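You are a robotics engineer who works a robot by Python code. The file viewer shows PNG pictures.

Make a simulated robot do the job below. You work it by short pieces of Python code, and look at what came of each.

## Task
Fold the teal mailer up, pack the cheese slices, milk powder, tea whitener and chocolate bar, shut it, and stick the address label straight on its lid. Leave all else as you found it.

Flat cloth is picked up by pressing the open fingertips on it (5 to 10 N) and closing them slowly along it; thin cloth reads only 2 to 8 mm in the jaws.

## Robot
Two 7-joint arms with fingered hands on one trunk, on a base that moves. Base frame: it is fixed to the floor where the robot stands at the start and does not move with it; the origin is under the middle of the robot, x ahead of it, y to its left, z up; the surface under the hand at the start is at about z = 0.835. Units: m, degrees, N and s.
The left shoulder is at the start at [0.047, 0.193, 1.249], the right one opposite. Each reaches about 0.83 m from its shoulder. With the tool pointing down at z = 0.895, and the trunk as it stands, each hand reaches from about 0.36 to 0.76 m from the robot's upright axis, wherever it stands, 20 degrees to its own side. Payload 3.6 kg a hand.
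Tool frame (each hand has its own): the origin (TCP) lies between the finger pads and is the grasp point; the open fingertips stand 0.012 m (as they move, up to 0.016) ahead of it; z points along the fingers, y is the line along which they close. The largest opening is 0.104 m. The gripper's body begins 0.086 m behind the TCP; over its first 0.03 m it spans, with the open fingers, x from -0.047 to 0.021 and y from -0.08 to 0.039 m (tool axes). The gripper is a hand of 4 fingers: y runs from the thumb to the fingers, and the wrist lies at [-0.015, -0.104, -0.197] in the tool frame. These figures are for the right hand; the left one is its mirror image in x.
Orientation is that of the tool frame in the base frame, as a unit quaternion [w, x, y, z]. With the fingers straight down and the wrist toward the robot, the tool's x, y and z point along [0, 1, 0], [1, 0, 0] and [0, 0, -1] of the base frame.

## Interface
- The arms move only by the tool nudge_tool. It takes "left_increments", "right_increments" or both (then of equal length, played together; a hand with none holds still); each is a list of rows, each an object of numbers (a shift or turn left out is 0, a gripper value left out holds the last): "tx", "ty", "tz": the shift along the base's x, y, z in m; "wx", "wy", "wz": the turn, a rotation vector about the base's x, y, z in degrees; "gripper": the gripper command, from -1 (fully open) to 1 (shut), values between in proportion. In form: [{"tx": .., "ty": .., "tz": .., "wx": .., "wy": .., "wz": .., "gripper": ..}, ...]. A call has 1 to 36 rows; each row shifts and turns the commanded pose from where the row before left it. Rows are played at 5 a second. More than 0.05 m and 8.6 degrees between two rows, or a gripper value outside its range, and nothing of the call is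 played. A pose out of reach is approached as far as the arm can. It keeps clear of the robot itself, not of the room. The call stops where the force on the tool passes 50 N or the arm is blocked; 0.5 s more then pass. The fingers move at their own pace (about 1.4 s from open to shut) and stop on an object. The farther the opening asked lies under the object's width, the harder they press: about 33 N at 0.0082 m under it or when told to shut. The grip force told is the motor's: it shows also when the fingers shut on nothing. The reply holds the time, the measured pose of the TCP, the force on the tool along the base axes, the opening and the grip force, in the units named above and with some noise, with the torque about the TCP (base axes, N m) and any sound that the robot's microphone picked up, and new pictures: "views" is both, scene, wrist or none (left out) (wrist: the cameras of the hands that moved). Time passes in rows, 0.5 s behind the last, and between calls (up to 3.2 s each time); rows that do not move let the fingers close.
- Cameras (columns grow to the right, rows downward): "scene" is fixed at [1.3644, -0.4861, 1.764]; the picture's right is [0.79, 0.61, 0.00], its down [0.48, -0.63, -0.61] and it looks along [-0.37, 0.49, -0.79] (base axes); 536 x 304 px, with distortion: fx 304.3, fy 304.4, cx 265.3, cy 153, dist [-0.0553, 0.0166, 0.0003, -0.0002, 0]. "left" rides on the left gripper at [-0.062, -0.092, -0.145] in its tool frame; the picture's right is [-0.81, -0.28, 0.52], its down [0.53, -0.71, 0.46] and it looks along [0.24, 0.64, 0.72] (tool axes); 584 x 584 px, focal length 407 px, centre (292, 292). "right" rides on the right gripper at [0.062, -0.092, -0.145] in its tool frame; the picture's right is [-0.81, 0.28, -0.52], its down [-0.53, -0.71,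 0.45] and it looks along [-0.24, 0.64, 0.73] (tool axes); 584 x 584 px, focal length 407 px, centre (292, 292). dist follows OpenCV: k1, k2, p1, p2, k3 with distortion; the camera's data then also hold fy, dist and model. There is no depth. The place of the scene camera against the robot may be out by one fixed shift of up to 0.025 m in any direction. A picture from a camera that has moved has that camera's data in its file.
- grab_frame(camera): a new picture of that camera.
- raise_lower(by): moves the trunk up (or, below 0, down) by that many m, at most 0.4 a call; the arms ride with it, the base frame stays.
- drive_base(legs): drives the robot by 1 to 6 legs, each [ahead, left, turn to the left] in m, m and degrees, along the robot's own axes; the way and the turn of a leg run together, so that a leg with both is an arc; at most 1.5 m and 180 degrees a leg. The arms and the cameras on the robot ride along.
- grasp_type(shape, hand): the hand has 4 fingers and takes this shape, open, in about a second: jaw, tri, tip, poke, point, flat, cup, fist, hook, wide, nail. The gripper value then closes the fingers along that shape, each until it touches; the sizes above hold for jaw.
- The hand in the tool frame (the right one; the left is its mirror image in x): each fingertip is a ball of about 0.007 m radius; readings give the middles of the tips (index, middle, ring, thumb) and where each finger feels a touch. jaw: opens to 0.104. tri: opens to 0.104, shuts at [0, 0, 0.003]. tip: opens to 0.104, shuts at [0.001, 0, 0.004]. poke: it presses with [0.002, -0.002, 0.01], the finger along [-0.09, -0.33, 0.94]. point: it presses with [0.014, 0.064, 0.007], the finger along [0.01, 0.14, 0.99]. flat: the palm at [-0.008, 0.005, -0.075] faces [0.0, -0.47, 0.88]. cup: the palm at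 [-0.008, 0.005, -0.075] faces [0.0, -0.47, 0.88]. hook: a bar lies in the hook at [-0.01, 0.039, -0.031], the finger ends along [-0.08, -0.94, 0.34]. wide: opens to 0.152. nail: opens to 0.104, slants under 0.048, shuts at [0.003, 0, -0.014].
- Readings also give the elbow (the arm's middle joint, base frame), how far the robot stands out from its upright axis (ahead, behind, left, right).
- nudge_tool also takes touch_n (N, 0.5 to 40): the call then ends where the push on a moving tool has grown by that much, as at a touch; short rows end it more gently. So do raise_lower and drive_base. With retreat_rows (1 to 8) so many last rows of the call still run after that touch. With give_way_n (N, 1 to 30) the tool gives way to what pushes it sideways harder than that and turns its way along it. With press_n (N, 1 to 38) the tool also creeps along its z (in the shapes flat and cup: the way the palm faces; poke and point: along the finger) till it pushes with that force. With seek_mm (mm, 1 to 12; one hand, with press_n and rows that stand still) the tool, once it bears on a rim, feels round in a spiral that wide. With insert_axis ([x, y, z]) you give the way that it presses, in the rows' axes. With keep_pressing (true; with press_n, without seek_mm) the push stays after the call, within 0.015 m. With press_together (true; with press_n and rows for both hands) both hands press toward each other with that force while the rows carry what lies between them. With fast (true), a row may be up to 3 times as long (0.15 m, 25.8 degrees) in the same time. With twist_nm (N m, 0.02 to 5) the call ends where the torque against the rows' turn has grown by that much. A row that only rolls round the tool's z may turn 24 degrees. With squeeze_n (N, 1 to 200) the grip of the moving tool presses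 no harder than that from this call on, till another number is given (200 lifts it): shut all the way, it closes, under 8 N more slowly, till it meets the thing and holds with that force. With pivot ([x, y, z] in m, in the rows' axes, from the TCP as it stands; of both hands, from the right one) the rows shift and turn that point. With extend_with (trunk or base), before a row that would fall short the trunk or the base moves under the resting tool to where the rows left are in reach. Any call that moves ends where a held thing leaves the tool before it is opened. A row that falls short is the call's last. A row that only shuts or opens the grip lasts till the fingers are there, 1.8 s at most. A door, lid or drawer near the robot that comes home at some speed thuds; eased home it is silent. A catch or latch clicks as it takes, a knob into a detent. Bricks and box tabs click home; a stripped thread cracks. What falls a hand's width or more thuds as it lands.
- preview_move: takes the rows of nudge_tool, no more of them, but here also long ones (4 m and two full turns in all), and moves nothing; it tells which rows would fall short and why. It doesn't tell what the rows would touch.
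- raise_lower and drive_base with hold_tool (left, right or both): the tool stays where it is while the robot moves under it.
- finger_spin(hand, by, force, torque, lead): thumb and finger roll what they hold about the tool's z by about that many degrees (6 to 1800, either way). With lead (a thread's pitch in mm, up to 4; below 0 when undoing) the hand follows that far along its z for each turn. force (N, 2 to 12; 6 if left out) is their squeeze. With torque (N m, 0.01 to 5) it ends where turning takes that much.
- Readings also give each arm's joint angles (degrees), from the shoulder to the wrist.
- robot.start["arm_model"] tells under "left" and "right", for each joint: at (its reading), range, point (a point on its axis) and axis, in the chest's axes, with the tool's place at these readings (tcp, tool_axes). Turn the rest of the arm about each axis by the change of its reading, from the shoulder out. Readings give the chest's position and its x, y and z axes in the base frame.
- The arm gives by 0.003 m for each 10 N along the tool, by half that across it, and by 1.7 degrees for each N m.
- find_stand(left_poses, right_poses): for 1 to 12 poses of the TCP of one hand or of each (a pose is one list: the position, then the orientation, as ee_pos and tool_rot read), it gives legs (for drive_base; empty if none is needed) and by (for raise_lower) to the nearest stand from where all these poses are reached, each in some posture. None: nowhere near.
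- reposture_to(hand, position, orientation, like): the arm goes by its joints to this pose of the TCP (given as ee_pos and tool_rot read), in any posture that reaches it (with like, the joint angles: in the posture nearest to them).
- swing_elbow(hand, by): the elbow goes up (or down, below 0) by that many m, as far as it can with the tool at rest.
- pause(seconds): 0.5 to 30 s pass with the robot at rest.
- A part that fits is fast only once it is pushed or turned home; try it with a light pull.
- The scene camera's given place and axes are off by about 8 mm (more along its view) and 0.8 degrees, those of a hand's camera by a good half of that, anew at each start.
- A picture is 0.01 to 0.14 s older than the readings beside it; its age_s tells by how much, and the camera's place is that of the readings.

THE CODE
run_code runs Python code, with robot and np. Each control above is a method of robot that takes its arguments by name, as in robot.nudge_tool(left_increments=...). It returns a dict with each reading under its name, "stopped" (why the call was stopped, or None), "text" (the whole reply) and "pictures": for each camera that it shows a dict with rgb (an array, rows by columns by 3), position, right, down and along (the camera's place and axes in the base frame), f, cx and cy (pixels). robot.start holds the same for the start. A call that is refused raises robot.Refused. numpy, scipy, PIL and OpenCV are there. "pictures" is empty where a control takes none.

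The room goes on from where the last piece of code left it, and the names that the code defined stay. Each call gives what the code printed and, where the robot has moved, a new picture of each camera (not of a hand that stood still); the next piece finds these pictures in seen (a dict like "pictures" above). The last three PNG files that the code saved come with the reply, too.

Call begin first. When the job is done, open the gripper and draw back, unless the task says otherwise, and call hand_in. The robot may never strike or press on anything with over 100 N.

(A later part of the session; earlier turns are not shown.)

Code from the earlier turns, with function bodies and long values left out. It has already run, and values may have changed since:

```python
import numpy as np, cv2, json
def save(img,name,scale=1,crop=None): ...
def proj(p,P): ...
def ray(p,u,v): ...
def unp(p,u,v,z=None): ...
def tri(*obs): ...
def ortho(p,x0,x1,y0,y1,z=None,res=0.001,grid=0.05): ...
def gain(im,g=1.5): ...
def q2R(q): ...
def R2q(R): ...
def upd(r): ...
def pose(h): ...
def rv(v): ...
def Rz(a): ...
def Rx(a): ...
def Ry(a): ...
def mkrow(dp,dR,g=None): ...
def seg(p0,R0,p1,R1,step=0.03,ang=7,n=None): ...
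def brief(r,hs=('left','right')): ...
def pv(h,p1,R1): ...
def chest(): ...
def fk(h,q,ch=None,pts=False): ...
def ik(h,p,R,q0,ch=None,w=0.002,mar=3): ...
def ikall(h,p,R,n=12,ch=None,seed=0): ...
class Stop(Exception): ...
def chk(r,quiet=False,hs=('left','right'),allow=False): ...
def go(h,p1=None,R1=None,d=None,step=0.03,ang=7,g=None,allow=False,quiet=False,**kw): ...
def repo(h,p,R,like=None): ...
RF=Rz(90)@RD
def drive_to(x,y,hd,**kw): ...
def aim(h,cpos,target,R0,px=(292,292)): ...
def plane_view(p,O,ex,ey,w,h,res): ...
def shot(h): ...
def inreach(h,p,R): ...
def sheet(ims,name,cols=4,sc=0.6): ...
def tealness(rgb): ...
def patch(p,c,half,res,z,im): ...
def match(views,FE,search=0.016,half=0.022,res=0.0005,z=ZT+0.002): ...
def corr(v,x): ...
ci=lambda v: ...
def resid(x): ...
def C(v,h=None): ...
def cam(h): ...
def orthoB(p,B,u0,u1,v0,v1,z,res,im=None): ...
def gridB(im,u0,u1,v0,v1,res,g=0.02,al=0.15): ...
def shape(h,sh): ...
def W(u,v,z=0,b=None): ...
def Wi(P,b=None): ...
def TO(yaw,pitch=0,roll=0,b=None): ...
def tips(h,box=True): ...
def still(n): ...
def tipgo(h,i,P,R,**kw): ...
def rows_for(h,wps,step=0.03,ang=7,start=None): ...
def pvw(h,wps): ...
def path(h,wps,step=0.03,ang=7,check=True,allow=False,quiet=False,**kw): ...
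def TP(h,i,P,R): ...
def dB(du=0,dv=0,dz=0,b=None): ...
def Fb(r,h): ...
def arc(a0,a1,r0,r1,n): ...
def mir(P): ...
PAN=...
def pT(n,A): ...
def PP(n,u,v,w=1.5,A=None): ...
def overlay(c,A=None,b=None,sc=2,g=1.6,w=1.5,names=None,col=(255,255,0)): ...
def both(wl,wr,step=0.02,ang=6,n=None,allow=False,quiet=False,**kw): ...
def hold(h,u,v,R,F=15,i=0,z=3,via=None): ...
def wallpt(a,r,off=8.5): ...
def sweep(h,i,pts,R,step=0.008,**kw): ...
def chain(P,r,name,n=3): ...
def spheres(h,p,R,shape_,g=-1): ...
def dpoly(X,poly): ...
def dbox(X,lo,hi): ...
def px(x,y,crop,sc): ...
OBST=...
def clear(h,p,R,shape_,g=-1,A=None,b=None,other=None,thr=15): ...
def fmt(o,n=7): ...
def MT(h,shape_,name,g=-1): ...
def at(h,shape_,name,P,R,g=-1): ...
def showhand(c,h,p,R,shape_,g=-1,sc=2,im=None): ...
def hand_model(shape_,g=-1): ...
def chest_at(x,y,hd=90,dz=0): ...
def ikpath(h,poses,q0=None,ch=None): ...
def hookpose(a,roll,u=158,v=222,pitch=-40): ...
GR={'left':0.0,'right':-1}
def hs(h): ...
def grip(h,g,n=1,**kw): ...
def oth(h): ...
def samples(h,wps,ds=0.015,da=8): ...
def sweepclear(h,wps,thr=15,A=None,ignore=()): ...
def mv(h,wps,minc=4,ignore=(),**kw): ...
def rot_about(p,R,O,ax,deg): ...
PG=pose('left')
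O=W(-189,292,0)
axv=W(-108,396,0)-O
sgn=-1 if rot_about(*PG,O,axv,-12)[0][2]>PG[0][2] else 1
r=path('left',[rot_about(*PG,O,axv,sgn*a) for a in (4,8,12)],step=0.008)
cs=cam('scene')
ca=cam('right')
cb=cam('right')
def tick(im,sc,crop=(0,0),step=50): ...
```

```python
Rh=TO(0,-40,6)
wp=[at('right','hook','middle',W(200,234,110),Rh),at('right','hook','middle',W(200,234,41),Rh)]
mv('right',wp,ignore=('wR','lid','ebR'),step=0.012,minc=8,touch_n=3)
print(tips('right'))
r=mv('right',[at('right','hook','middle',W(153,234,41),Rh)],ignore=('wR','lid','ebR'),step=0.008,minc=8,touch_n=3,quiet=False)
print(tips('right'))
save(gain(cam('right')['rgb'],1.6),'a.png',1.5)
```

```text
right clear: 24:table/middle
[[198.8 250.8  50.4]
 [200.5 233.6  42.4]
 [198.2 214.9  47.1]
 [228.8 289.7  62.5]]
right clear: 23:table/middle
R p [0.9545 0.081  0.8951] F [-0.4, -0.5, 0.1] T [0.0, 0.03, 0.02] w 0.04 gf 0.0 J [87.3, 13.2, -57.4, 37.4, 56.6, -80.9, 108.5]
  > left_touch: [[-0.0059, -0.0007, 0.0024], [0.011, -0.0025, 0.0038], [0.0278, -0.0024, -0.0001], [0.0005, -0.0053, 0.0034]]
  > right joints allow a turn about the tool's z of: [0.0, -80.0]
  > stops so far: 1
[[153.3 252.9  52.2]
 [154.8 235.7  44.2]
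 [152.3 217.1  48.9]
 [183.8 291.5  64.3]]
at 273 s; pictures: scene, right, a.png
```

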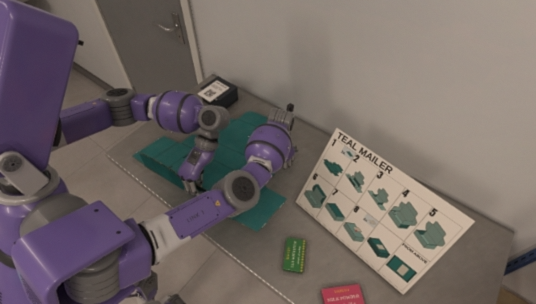

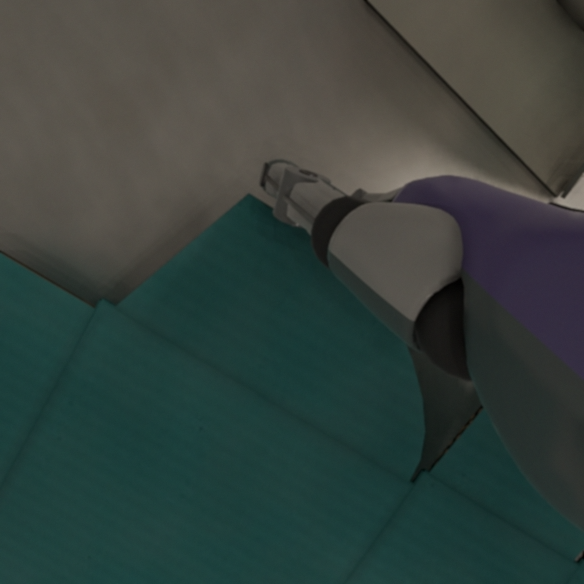

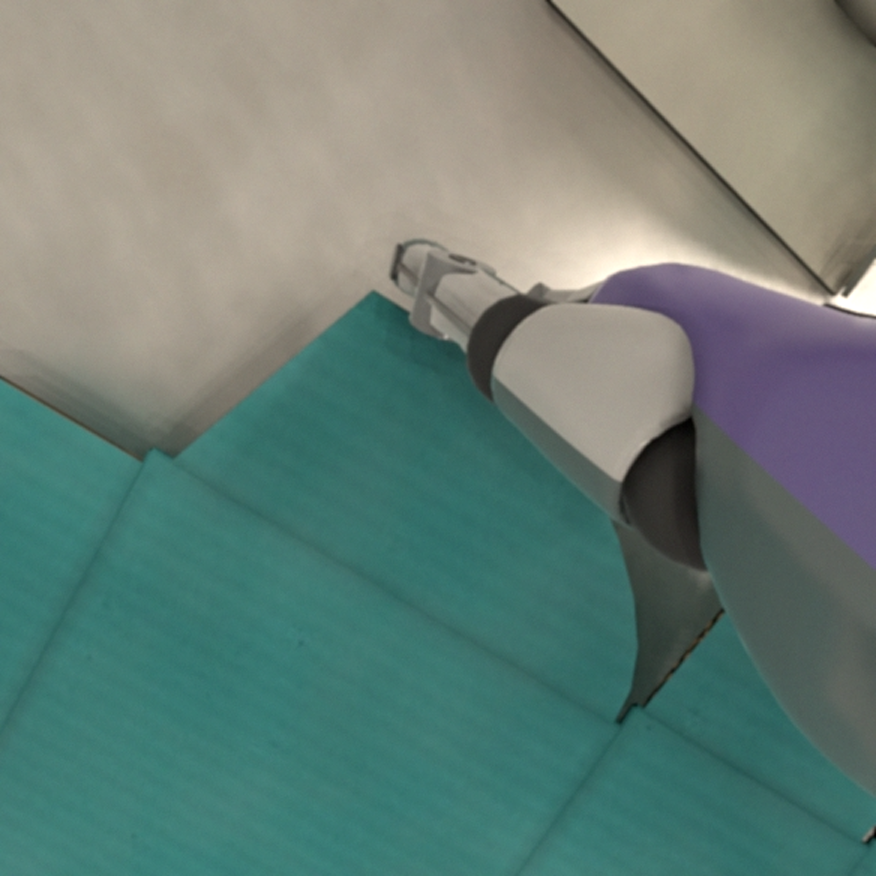

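```python
pr,Rq=pose('right')
wl=[rot_about(*PG,O,axv,sgn*a) for a in (8,4,0)]
wr=[(pr+np.array([14,-7,-10])/1000*k/3,Rq) for k in (1,2,3)]
r=both(wl,wr,step=0.008)
r=grip('left',-0.1)
r=chk(robot.pause(seconds=0.5))
go('left',d=[0,0,0.08],step=0.015,quiet=True)
cl,cr=cam('left'),cam('right')
print(tips('right'))
sheet([overlay(cl,sc=1.5),overlay(cr,{'front':86,'back':12,'lid':3},sc=1.5)],'a.png',2,1)
```

```text
L p [ 0.9215 -0.2463  0.8994] F [0.5, 0.9, 1.4] T [0.1, 0.0, -0.03] w 0.0 gf 12.0 J [88.1, 0.1, -89.1, 75.5, 104.1, -94.7, -104.3]
R p [0.9689 0.0735 0.8855] F [-0.2, 0.8, 0.1] T [0.02, 0.04, 0.01] w 0.04 gf 0.1 J [84.9, 16.1, -56.9, 41.1, 56.5, -80.6, 108.8]
  > left_touch: [[-0.0061, -0.0023, 0.0025], [0.0112, -0.0021, 0.0031], [0.0279, -0.0017, -0.0001], [-0.0004, -0.0045, 0.0029]]
  > right_touch: [-, -, [-0.0284, 0.0273, -0.0197], -]
  > left joints allow a turn about the tool's z of: [40.0, -180.0]
  > right joints allow a turn about the tool's z of: [10.0, -80.0]
  > stops so far: 1
L p [ 0.9216 -0.2466  0.8996] F [-0.6, 0.7, 0.1] T [0.01, 0.0, -0.01] w 0.0559 gf 0.1 J [88.1, 0.2, -89.0, 75.5, 104.2, -94.7, -104.3]
R p [0.969  0.0735 0.8853] F [-0.1, 0.1, -1.1] T [0.03, -0.03, -0.03] w 0.04 gf 0.1 J [85.0, 16.0, -56.9, 40.9, 56.5, -80.6, 108.7]
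  > left_mean force: [-0.19, 0.16, -0.03]
  > right_mean force: [-0.26, -0.04, -0.41]
  > right_touch: [-, -, [-0.0279, 0.0273, -0.0193], -]
  > stops so far: 1
[[167.8 245.4  42.2]
 [169.3 228.2  34.2]
 [167.1 210.   39.1]
 [198.3 284.   54.2]]
at 280 s; pictures: scene, right, left, a.png
```

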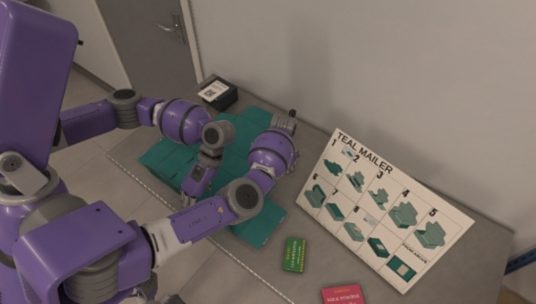

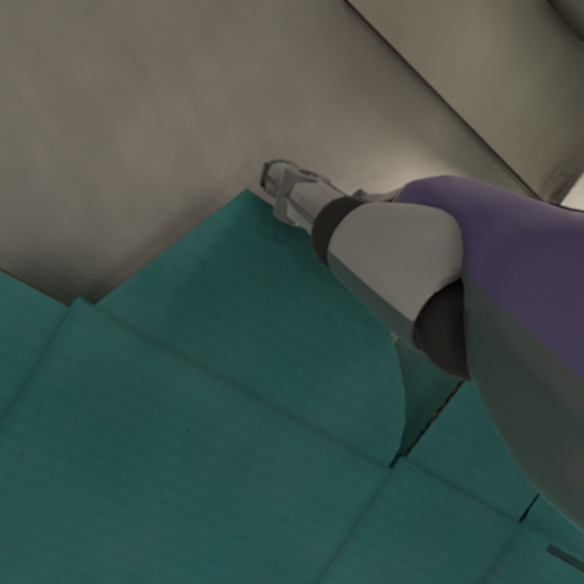

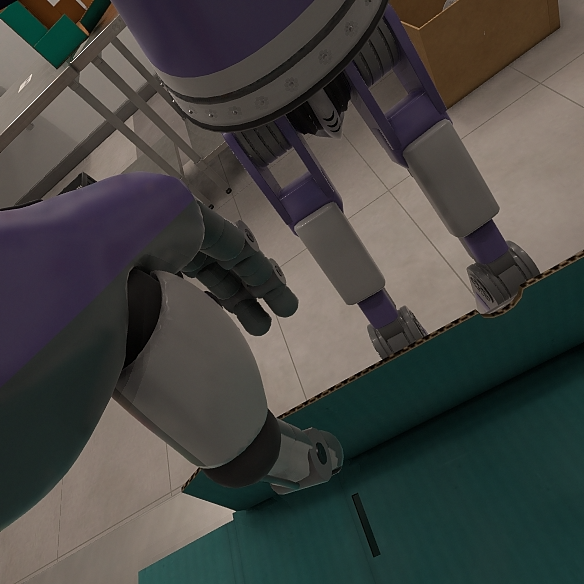

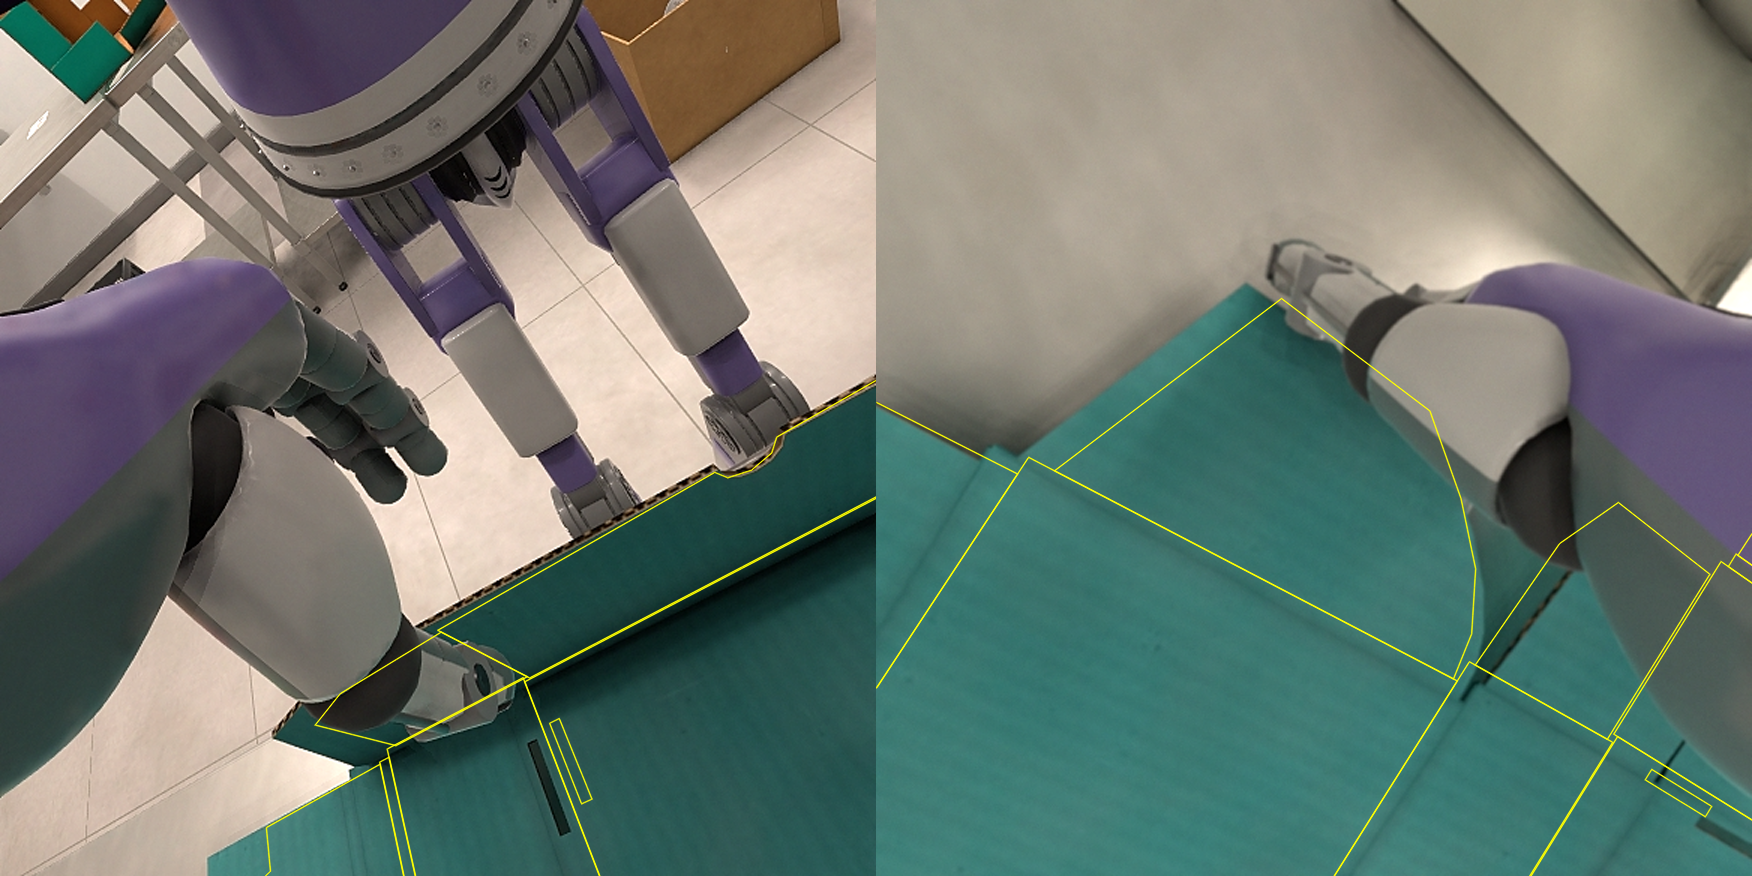

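```python
for u,v,pit in [(-20,-15,12),(-20,-10,8),(-35,-12,12),(-10,-12,14)]:
    Lp=at('left','flat','middle',W(u,v,9),TO(0,pit))
    print(u,v,pit,'|',fmt([x for x in clear('left',*Lp,'flat',A={'front':86,'back':124,'lid':15},thr=30) if x[1] not in('base','table') or x[2] in('cam','thumb','thumb_tip')],10))
Lp=at('left','flat','middle',W(-20,-13,9),TO(0,12))
wpl=[(W(0,-50,170),TO(-45)),(Lp[0]+[0,0,0.13],Lp[1]),(Lp[0]+[0,0,0.0],Lp[1])]
print(pvw('left',wpl))
```

```text
-20 -15 12 | -9:wL/wrist -1:wL/palm 10:front/thumb_tip 10:lid/palm 11:front/thumb 13:back/palm 14:ebL/palm 15:base/thumb_tip 16:base/thumb 18:table/thumb_tip
-20 -10 8 | -21:wL/wrist -13:wL/palm 0:lid/palm 7:back/palm 9:ebL/palm 12:lid/ring 14:back/ring 15:front/thumb_tip 16:front/thumb 16:wL/ring
-35 -12 12 | 1:wL/palm 3:wL/wrist 11:ebL/palm 12:lid/palm 13:front/thumb_tip 13:back/palm 13:front/thumb 15:base/thumb_tip 16:base/thumb 17:wL/ring
-10 -12 14 | -9:wL/wrist -1:wL/palm 8:lid/palm 11:back/palm 11:ebL/palm 12:front/thumb_tip 13:base/thumb_tip 13:front/thumb 13:base/thumb 16:table/thumb_tip
every row is in reach
at 280 s; pictures: scene
```

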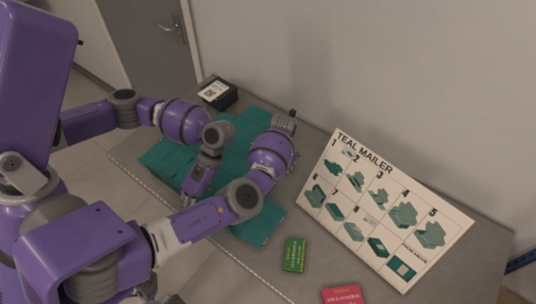

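```python
Lp=at('left','flat','middle',W(-55,-13,9),TO(0,13))
print(fmt([x for x in clear('left',*Lp,'flat',A={'front':86,'back':124,'lid':15},thr=30) if x[1] not in('base','table') or x[2] in('cam','thumb','thumb_tip')],10))
mv('left',[(W(0,-50,170),TO(-45)),(Lp[0]+[0,0,0.13],Lp[1])])
shape('left','flat'); GR['left']=-1; grip('left',-1)
mv('left',[(Lp[0]+[0,0,0.03],Lp[1])])
print(tips('left'))
r=go('left',d=[0,0,-0.036],step=0.004,touch_n=7,allow=True)
print(tips('left'))
r=chk(robot.nudge_tool(left_increments=still(8),press_n=16,keep_pressing=True,insert_axis=[0,0,-1]))
print(tips('left'))
cl,cr=cam('left'),cam('right')
A={'front':86,'back':11,'lid':6,'wR':8}
sheet([overlay(cl,A,sc=1.5),overlay(cr,A,sc=1.5)],'a.png',2,1)
```

```text
10:wL/palm 12:front/thumb_tip 12:front/thumb 13:ebL/palm 14:efL/thumb 14:base/thumb_tip 14:base/thumb 15:sL/thumb 17:table/thumb_tip 17:efL/thumb_tip
left clear: 
left clear: 14:front/thumb_tip 16:efL/thumb
[[ -65.6  -34.    38.5]
 [ -55.4  -11.9   36.7]
 [ -63.9   10.2   38.9]
 [-109.1  -63.2   52. ]]
L p [ 0.6809 -0.1847  0.798 ] F [-1.1, -0.3, 6.1] T [0.1, -0.66, -0.07] w 0.0 gf 0.1 J [59.4, 54.3, -72.0, 89.2, 119.0, -47.2, -87.9]
  > left_touch: [[-0.0116, 0.0957, -0.0203], [0.0105, 0.1073, -0.0186], [0.0328, 0.0978, -0.0197], -]
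  > right_touch: [-, -, [-0.0291, 0.0276, -0.0192], -]
  > left joints allow a turn about the tool's z of: [140.0, -30.0]
  > stops so far: 1
[[ -67.1  -33.3   11.2]
 [ -54.2  -10.6   10.7]
 [ -64.8   11.6   12. ]
 [-112.   -62.1   21.5]]
L p [ 0.6835 -0.1839  0.7926] F [-1.2, -0.7, 14.5] T [0.21, -1.39, -0.12] w 0.0 gf 0.1 J [57.9, 53.3, -70.7, 87.1, 121.1, -47.8, -91.3]
R p [0.9691 0.0729 0.8852] F [-0.2, 0.2, -3.0] T [0.08, 0.11, 0.0] w 0.0399 gf 0.1 J [84.8, 16.0, -56.9, 41.0, 56.5, -80.4, 108.7]
  > left_mean force: [-0.93, -0.61, 11.62]
  > left_still pressing with: 16
  > left_touch: [[-0.0121, 0.0962, -0.0199], [0.0092, 0.107, -0.0168], [0.0325, 0.0955, -0.0201], -]
  > right_mean force: [-0.25, -0.33, -2.45]
  > right_touch: [-, -, [-0.029, 0.027, -0.0193], -]
  > left joints allow a turn about the tool's z of: [140.0, -30.0]
  > stops so far: 1
[[ -64.9  -32.4    6.7]
 [ -53.3   -9.8    7.5]
 [ -63.7   11.1    7.3]
 [-110.9  -61.8   16.8]]
at 290 s; pictures: scene, left, a.png
```

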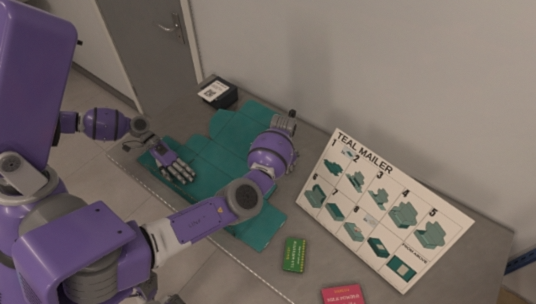

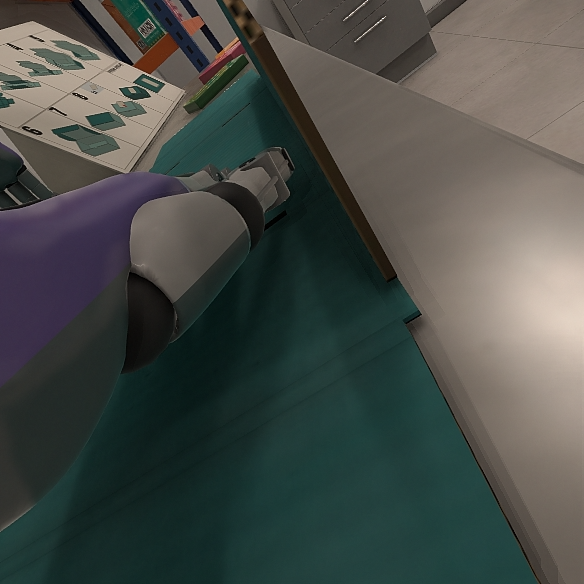

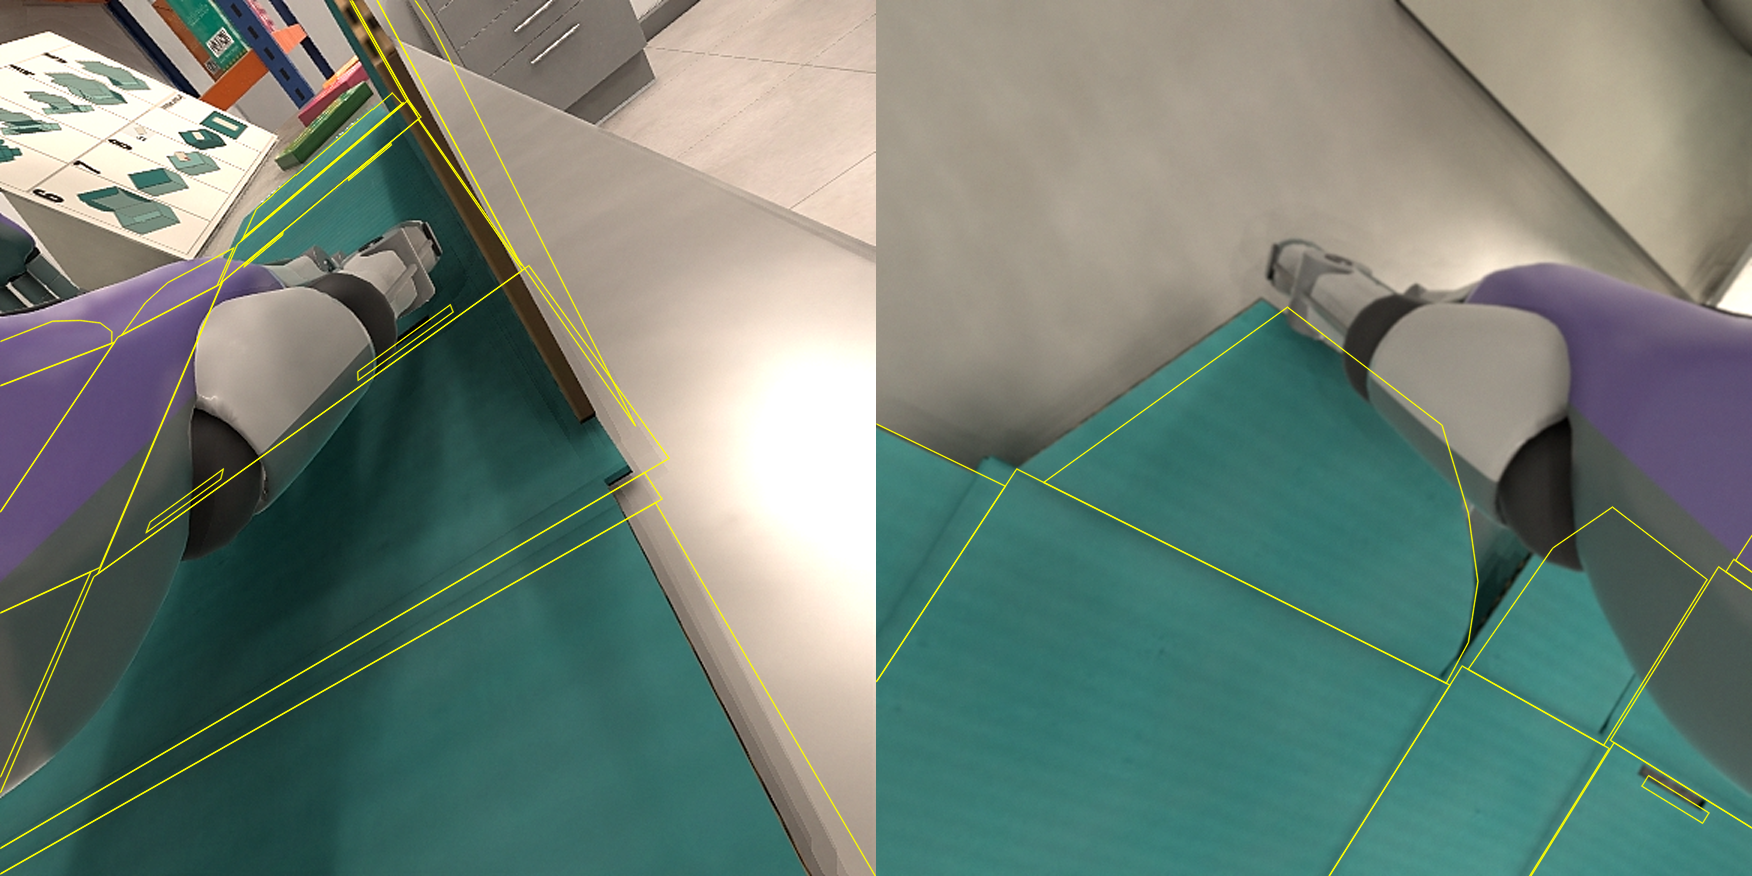

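```python
B=[0.838,-0.158,0.0]
def hookpose(a,roll,u=162,v=230,pitch=-40,w=-11,lid=7,wing=10):
    A={'front':86,'back':a,'lid':lid,'wR':wing}
    return at('right','hook','middle',W(*PP('wR',u,v,w,A)),TO(0,pitch,roll)),A
def rollf(a): return np.interp(a,[10,40,60,80,100,124],[6,6,3,-4,-12,-20])
print(pvw('right',[hookpose(a,rollf(a))[0] for a in range(15,126,10)]))
ims=[]
for a0,a1 in [(10,25),(25,45),(45,65)]:
    r=path('right',[hookpose(a,rollf(a))[0] for a in np.linspace(a0,a1,5)[1:]],step=0.007,quiet=True)
    r=chk(robot.pause(seconds=0.6),True); print(a1,tips('right')[1],Fb(r,'right'),r.get('right_touch'),Fb(r,'left'))
    ims.append(overlay(cam('right'),hookpose(a1,0)[1],sc=1.2))
    if not r.get('right_touch'): break
ims.append(overlay(cam('left'),hookpose(a1,0)[1],sc=1.2))
sheet(ims,'a.png',2,1)
```

```text
every row is in reach
25 [165.6 214.4  70.8] [ 0.6  1.  -2. ] [None, None, [-0.0295, 0.0262, -0.017], None] [-0.8 -1.2 16.5]
45 [163.  186.9 108.8] [ 0.3 -0.2  0.2] None [-0.6 -0.9 15.8]
at 296 s; pictures: scene, right, left, a.png
```

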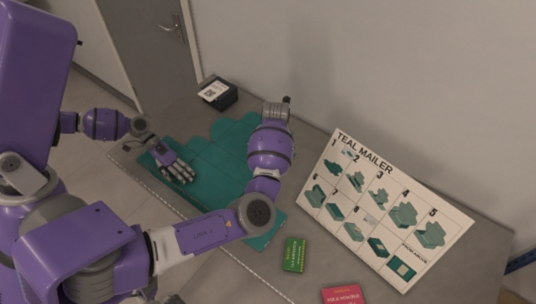

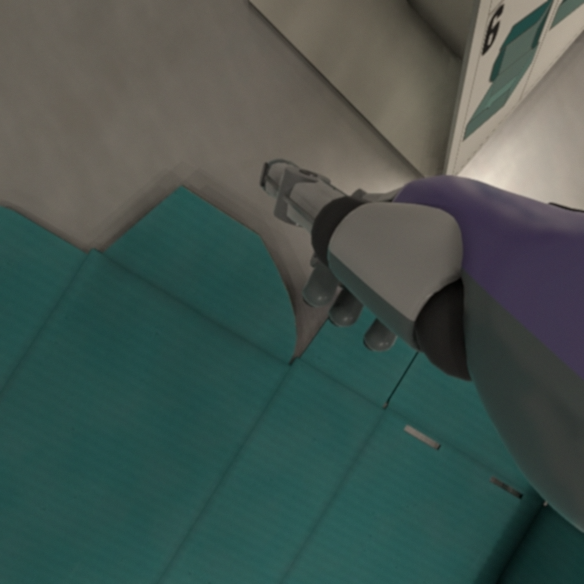

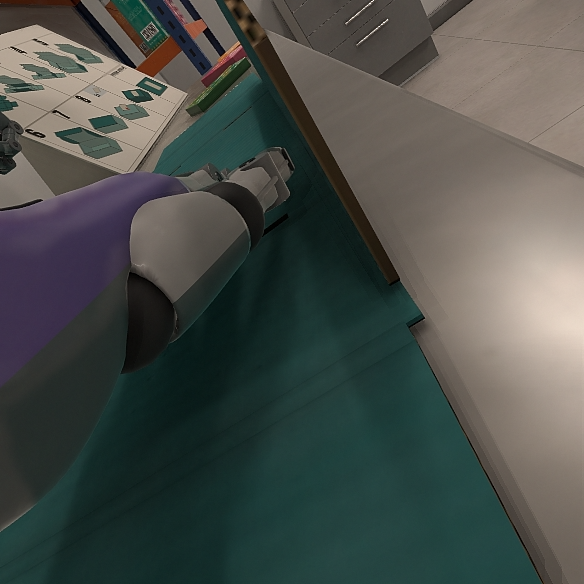

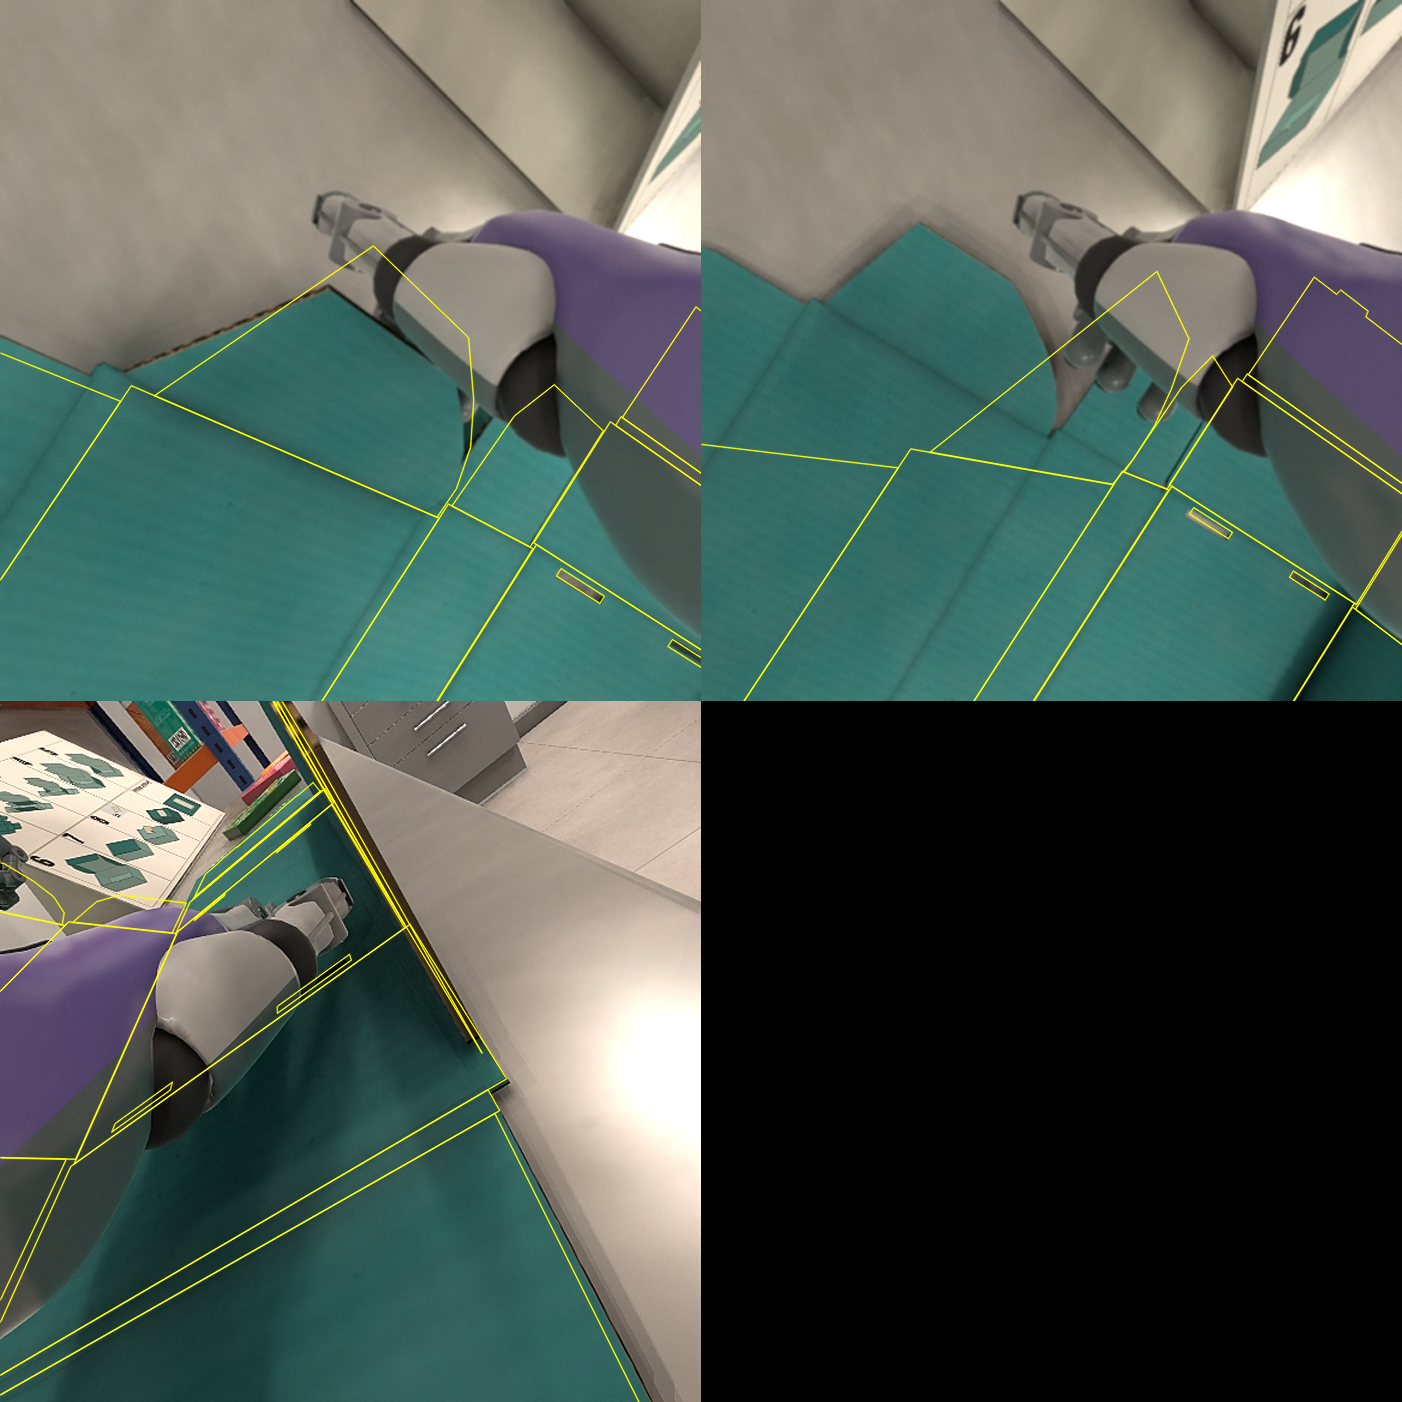

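```python
ANG={'front':86}
c0=cam('right')
mv('right',[(W(200,100,190),TO(30,-35,5)),(W(220,0,200),TO(90,-10))],minc=15)
go('left',d=[0,0,0.02],step=0.01,quiet=True)
mv('left',[(pose('left')[0]+[0,0,0.13],pose('left')[1])])
shape('left','jaw');grip('left',0.0)
mv('left',[(W(-90,0,170),TO(10,-5))])
c1=cam('left');c2=cam('right')
sheet([overlay(c0,sc=1.2,w=3),overlay(c1,sc=1.2,w=3),overlay(c2,sc=1.2,w=3)],'a.png',3,1)
```

```text
right clear: 
left clear: 11:front/thumb_tip 12:efL/thumb 22:base/middle_tip 25:table/middle_tip
left clear:
at 306 s; pictures: scene, right, left
```

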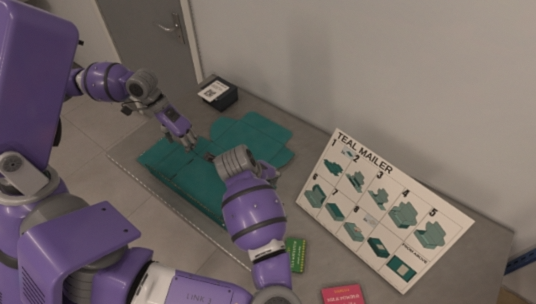

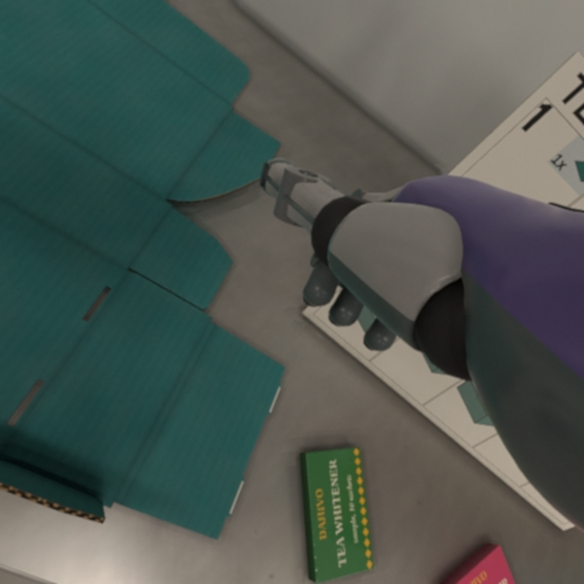

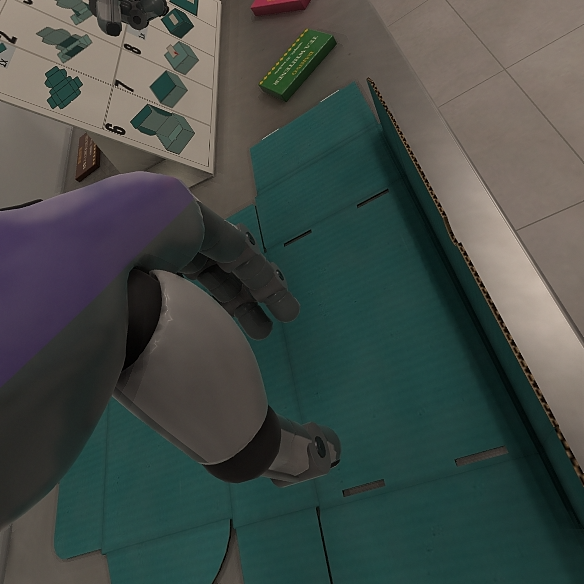

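View /workdir/runs/start0/a.png

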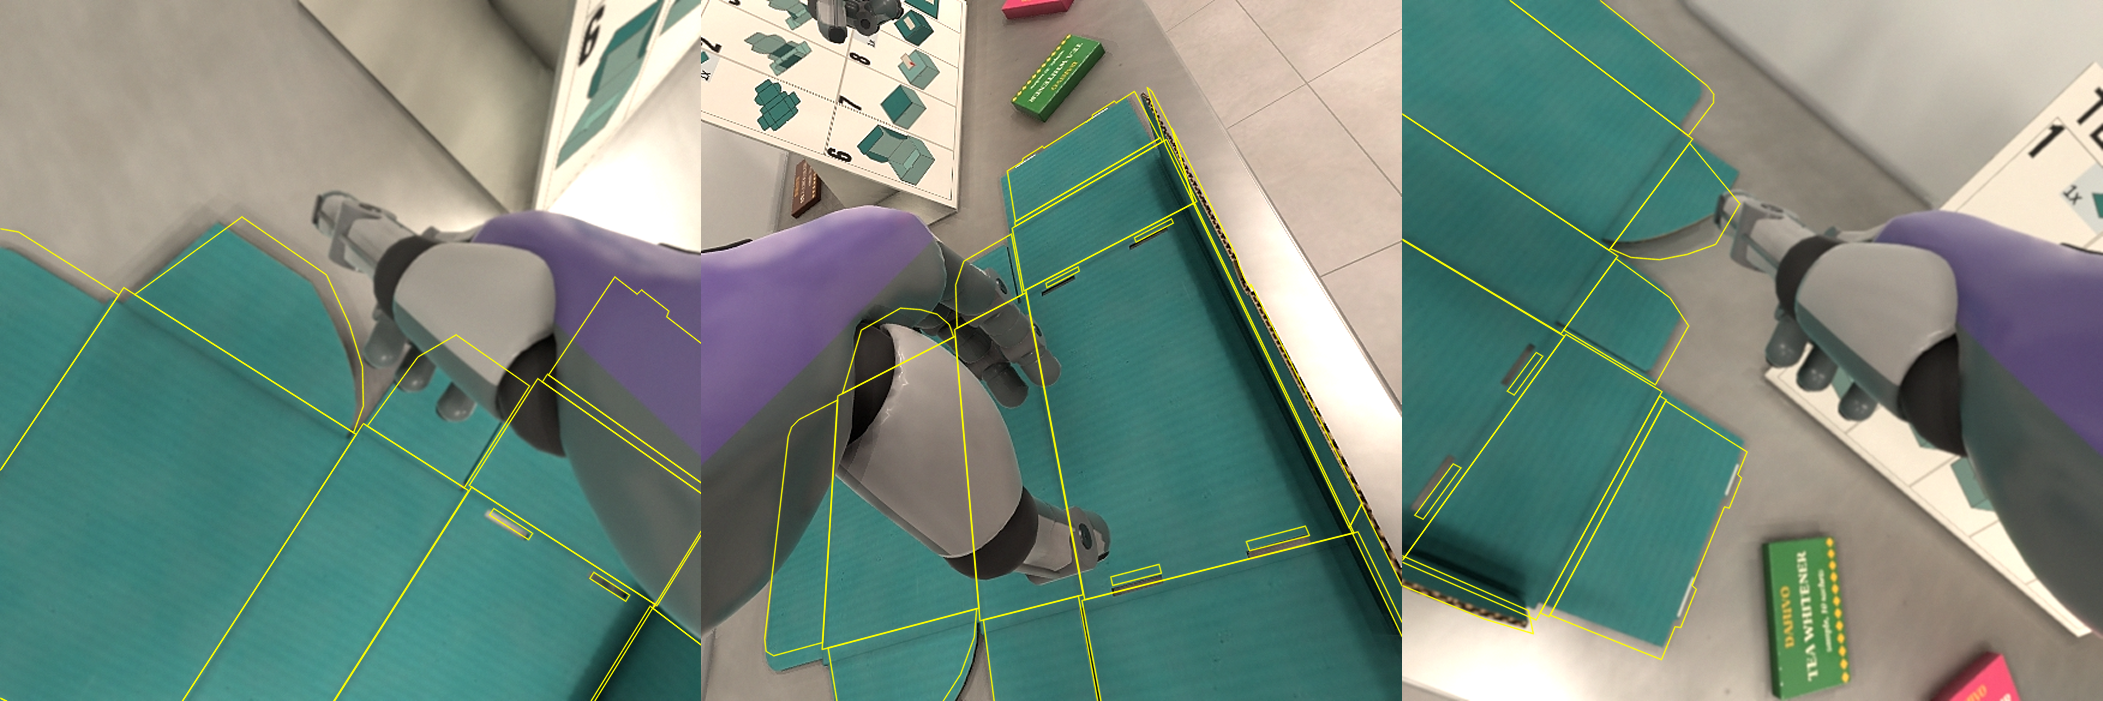

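```python
B=[0.835,-0.157,0.3]; ANG={'front':86,'wR':19}
Bsave=B; B=[0.87,-0.235,90.0]
def backpush(a,r=75,u=-95,pit=53,lag=0):
    A={'front':86,'back':a,'wR':19}
    return at('left','flat','middle',W(*PP('back',u,81.5+r,-7,A)),TO(0,pit,a-lag)),A
for vh,rl,yw in ((-28,0,0),(-35,0,0),(-28,0,8),(-25,-10,5)):
    Rp=at('right','flat','middle',W(10,vh,9),TO(yw,13,rl))
    print(vh,rl,yw,fmt([x for x in clear('right',*Rp,'flat',A={'front':86,'back':124},thr=25,other=(*backpush(124)[0],'flat')) if x[1] not in('base','table') or x[2] in('cam','thumb','thumb_tip')],9))
Rp=at('right','flat','middle',W(10,-30,9),TO(5,13,0))
for a in (0,20,45,70,90,110,124):
    pp,A=backpush(a); print(a,fmt(clear('left',*pp,'flat',A=A,thr=25,other=(*Rp,'flat')),10))
ch=chest_at(0.80,-0.80)
for q0 in ([20,20,-20,80,0,40,0],[20,20,-20,80,90,40,-90],[20,20,-20,80,-90,40,90],[20,20,-20,80,90,-40,-90]):
    print(ikpath('left',[backpush(a)[0] for a in (0,30,60,90,124)],q0,ch))
print(ikpath('right',[Rp],None,ch))
B=Bsave
```

```text
-28 0 0 -17:other/cam 3:wL/wrist 14:base/thumb_tip 14:base/thumb 17:table/thumb_tip 17:table/thumb 19:front/palm 19:wL/palm 20:efL/palm
-35 0 0 -11:other/cam 6:wL/wrist 12:front/palm 13:efL/palm 14:base/thumb_tip 14:base/thumb 16:efL/wrist 17:front/ring 17:front/ring_tip
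-28 0 8 -1:efL/palm -1:efL/wrist 1:front/palm 12:front/ring 14:base/thumb_tip 14:base/thumb 16:other/cam 17:table/thumb_tip 17:table/thumb
-25 -10 5 -5:other/cam 3:wL/wrist 5:base/thumb_tip 6:base/thumb 8:table/thumb_tip 9:table/thumb 20:wL/palm 22:efL/palm 22:front/palm
0 0:back/middle_tip 1:back/middle 3:lid/ring_tip 3:lid/middle_tip 3:lid/middle 4:lid/ring 4:back/index_tip 5:back/index 5:wL/ring 6:ebL/middle
20 0:back/middle_tip 1:back/middle 3:lid/ring_tip 3:lid/middle_tip 3:lid/middle 4:lid/ring 4:back/index_tip 5:back/index 5:wL/ring 6:ebL/middle
45 0:back/middle_tip 1:back/middle 3:lid/ring_tip 3:lid/middle_tip 3:lid/middle 4:lid/ring 4:back/index_tip 5:back/index 5:wL/ring 6:ebL/middle
70 0:back/middle_tip 1:back/middle 3:lid/ring_tip 3:lid/middle_tip 3:lid/middle 4:lid/ring 4:back/index_tip 5:back/index 5:wL/ring 6:ebL/middle
90 0:back/middle_tip 1:back/middle 3:lid/ring_tip 3:lid/middle_tip 3:lid/middle 4:lid/ring 4:back/index_tip 5:back/index 5:wL/ring 6:ebL/middle
110 0:back/middle_tip 1:back/middle 3:lid/ring_tip 3:lid/middle_tip 3:lid/middle 4:lid/ring 4:back/index_tip 5:back/index 5:wL/ring 6:ebL/middle
124 0:back/middle_tip 1:back/middle 3:lid/ring_tip 3:lid/middle_tip 3:lid/middle 4:lid/ring 4:back/index_tip 5:back/index 5:other/palm 5:wL/ring
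[([1, -9, -7, 75, 6, 34, -16], np.float64(0.0), np.float64(0.0), [0.66, -0.82, 0.95]), ([-5, -11, -2, 91, -7, 23, -35], np.float64(0.0), np.float64(0.0), [0.67, -0.85, 0.96]), ([-9, -15, -2, 105, -22, 14, -53], np.float64(0.0), np.float64(0.0), [0.69, -0.87, 0.97]), ([-12, -20, -7, 113, -36, 8, -75], np.float64(0.0), np.float64(0.0), [0.72, -0.88, 0.98]), ([-5, -4, -30, 114, -98, -26, -42], np.float64(0.0), np.float64(0.0), [0.65, -0.86, 0.95])]
[([14, 16, -47, 75, 70, 53, -50], np.float64(0.0), np.float64(0.0), [0.54, -0.76, 0.94]), ([7, 20, -39, 91, 74, 45, -89], np.float64(0.0), np.float64(0.0), [0.52, -0.8, 0.95]), ([0, 17, -31, 105, 79, 36, -132], np.float64(0.0), np.float64(0.0), [0.53, -0.83, 0.95]), ([-8, -4, -18, 113, 67, 15, -169], np.float64(0.0), np.float64(0.0), [0.64, -0.87, 0.96]), ([-12, -20, -17, 113, 20, 8, -169], np.float64(4.2), np.float64(1.4), [0.72, -0.88, 0.99])]
[([9, 11, -37, 75, -121, -46, 134], np.float64(0.0), np.float64(0.0), [0.57, -0.79, 0.94]), ([0, 10, -25, 91, -125, -33, 100], np.float64(0.0), np.float64(0.0), [0.57, -0.83, 0.95]), ([-7, -2, -13, 105, -138, -17, 72], np.float64(0.0), np.float64(0.0), [0.62, -0.87, 0.96]), ([-11, -14, -11, 113, -157, -7, 50], np.float64(0.0), np.float64(0.0), [0.69, -0.88, 0.97]), ([-12, -20, -18, 113, -139, -8, -11], np.float64(0.0), np.float64(0.0), [0.72, -0.88, 0.98])]
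[([9, 11, -37, 75, 59, 46, -46], np.float64(0.0), np.float64(0.0), [0.57, -0.79, 0.94]), ([0, 10, -25, 91, 55, 33, -80], np.float64(0.0), np.float64(0.0), [0.57, -0.83, 0.95]), ([-7, -1, -13, 105, 42, 17, -108], np.float64(0.0), np.float64(0.0), [0.62, -0.87, 0.96]), ([-11, -14, -11, 113, 23, 7, -130], np.float64(0.0), np.float64(0.0), [0.69, -0.88, 0.97]), ([-12, -20, -17, 113, 20, 8, -169], np.float64(4.2), np.float64(1.4), [0.72, -0.88, 0.99])]
[([52, 40, -72, 108, -6, -62, 76], np.float64(0.0), np.float64(0.0), [1.17, -0.61, 1.03])]
at 306 s; pictures: none, as the robot has not moved
```

```python
def blankclear(b,A=None):
    A=ANG if A is None else A; P=[]
    for n in PAN:
        if n.startswith('slot'): continue
        Q=np.array([W(*PP(n,u,v,1.5,A),b=b) for u,v in PAN[n][3]]); Q=np.vstack([Q,Q[:1]])
        for a,e in zip(Q[:-1],Q[1:]): P+=list(np.linspace(a,e,10))
    P=np.array(P); o_={n:int(dbox(P,lo,hi).min()*1000) for n,(lo,hi) in OBST.items() if n not in('table','milk','cheese')}
    o_['ymin']=round(P[:,1].min(),3); o_['xmin']=round(P[:,0].min(),3); return o_
BP=[[0.835,-0.157,0.3],[0.84,-0.19,5],[0.85,-0.205,15],[0.855,-0.215,30],[0.86,-0.22,45],[0.865,-0.225,60],[0.87,-0.23,75],[0.87,-0.235,90]]
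for b in BP: print(b,blankclear(b))
drive_to(0.88,-0.77,90)
shape('right','jaw');grip('right',0.0)
mv('left',[(np.array([0.60,-0.33,1.06]),Rz(-40)@RF)])
mv('right',[(W(30,-85,130),TO(90))])
save(overlay(cam('right'),sc=1.5),'a.png')
print(pvw('right',[(W(30,-85,66,b=b),TO(90,b=b)) for b in BP]))
```

```text
[0.835, -0.157, 0.3] {'disp': 22, 'label': 80, 'tea': 35, 'wall': 91, 'stand': 69, 'ymin': np.float64(-0.245), 'xmin': np.float64(0.536)}
[0.84, -0.19, 5] {'disp': 55, 'label': 79, 'tea': 27, 'wall': 117, 'stand': 78, 'ymin': np.float64(-0.293), 'xmin': np.float64(0.537)}
[0.85, -0.205, 15] {'disp': 17, 'label': 78, 'tea': 15, 'wall': 128, 'stand': 45, 'ymin': np.float64(-0.355), 'xmin': np.float64(0.545)}
[0.855, -0.215, 30] {'disp': 28, 'label': 71, 'tea': 21, 'wall': 153, 'stand': 33, 'ymin': np.float64(-0.428), 'xmin': np.float64(0.545)}
[0.86, -0.22, 45] {'disp': 25, 'label': 72, 'tea': 65, 'wall': 198, 'stand': 33, 'ymin': np.float64(-0.482), 'xmin': np.float64(0.504)}
[0.865, -0.225, 60] {'disp': 78, 'label': 85, 'tea': 129, 'wall': 253, 'stand': 41, 'ymin': np.float64(-0.518), 'xmin': np.float64(0.468)}
[0.87, -0.23, 75] {'disp': 121, 'label': 106, 'tea': 175, 'wall': 260, 'stand': 100, 'ymin': np.float64(-0.535), 'xmin': np.float64(0.458)}
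[0.87, -0.235, 90] {'disp': 189, 'label': 171, 'tea': 216, 'wall': 271, 'stand': 167, 'ymin': np.float64(-0.534), 'xmin': np.float64(0.47)}
base [0.8881, -0.7704, 89.7] [0.505, 0.26, 0.481, 0.542]
left clear: 
right clear: 
every row is in reach
at 315 s; pictures: scene, right, left, a.png
```

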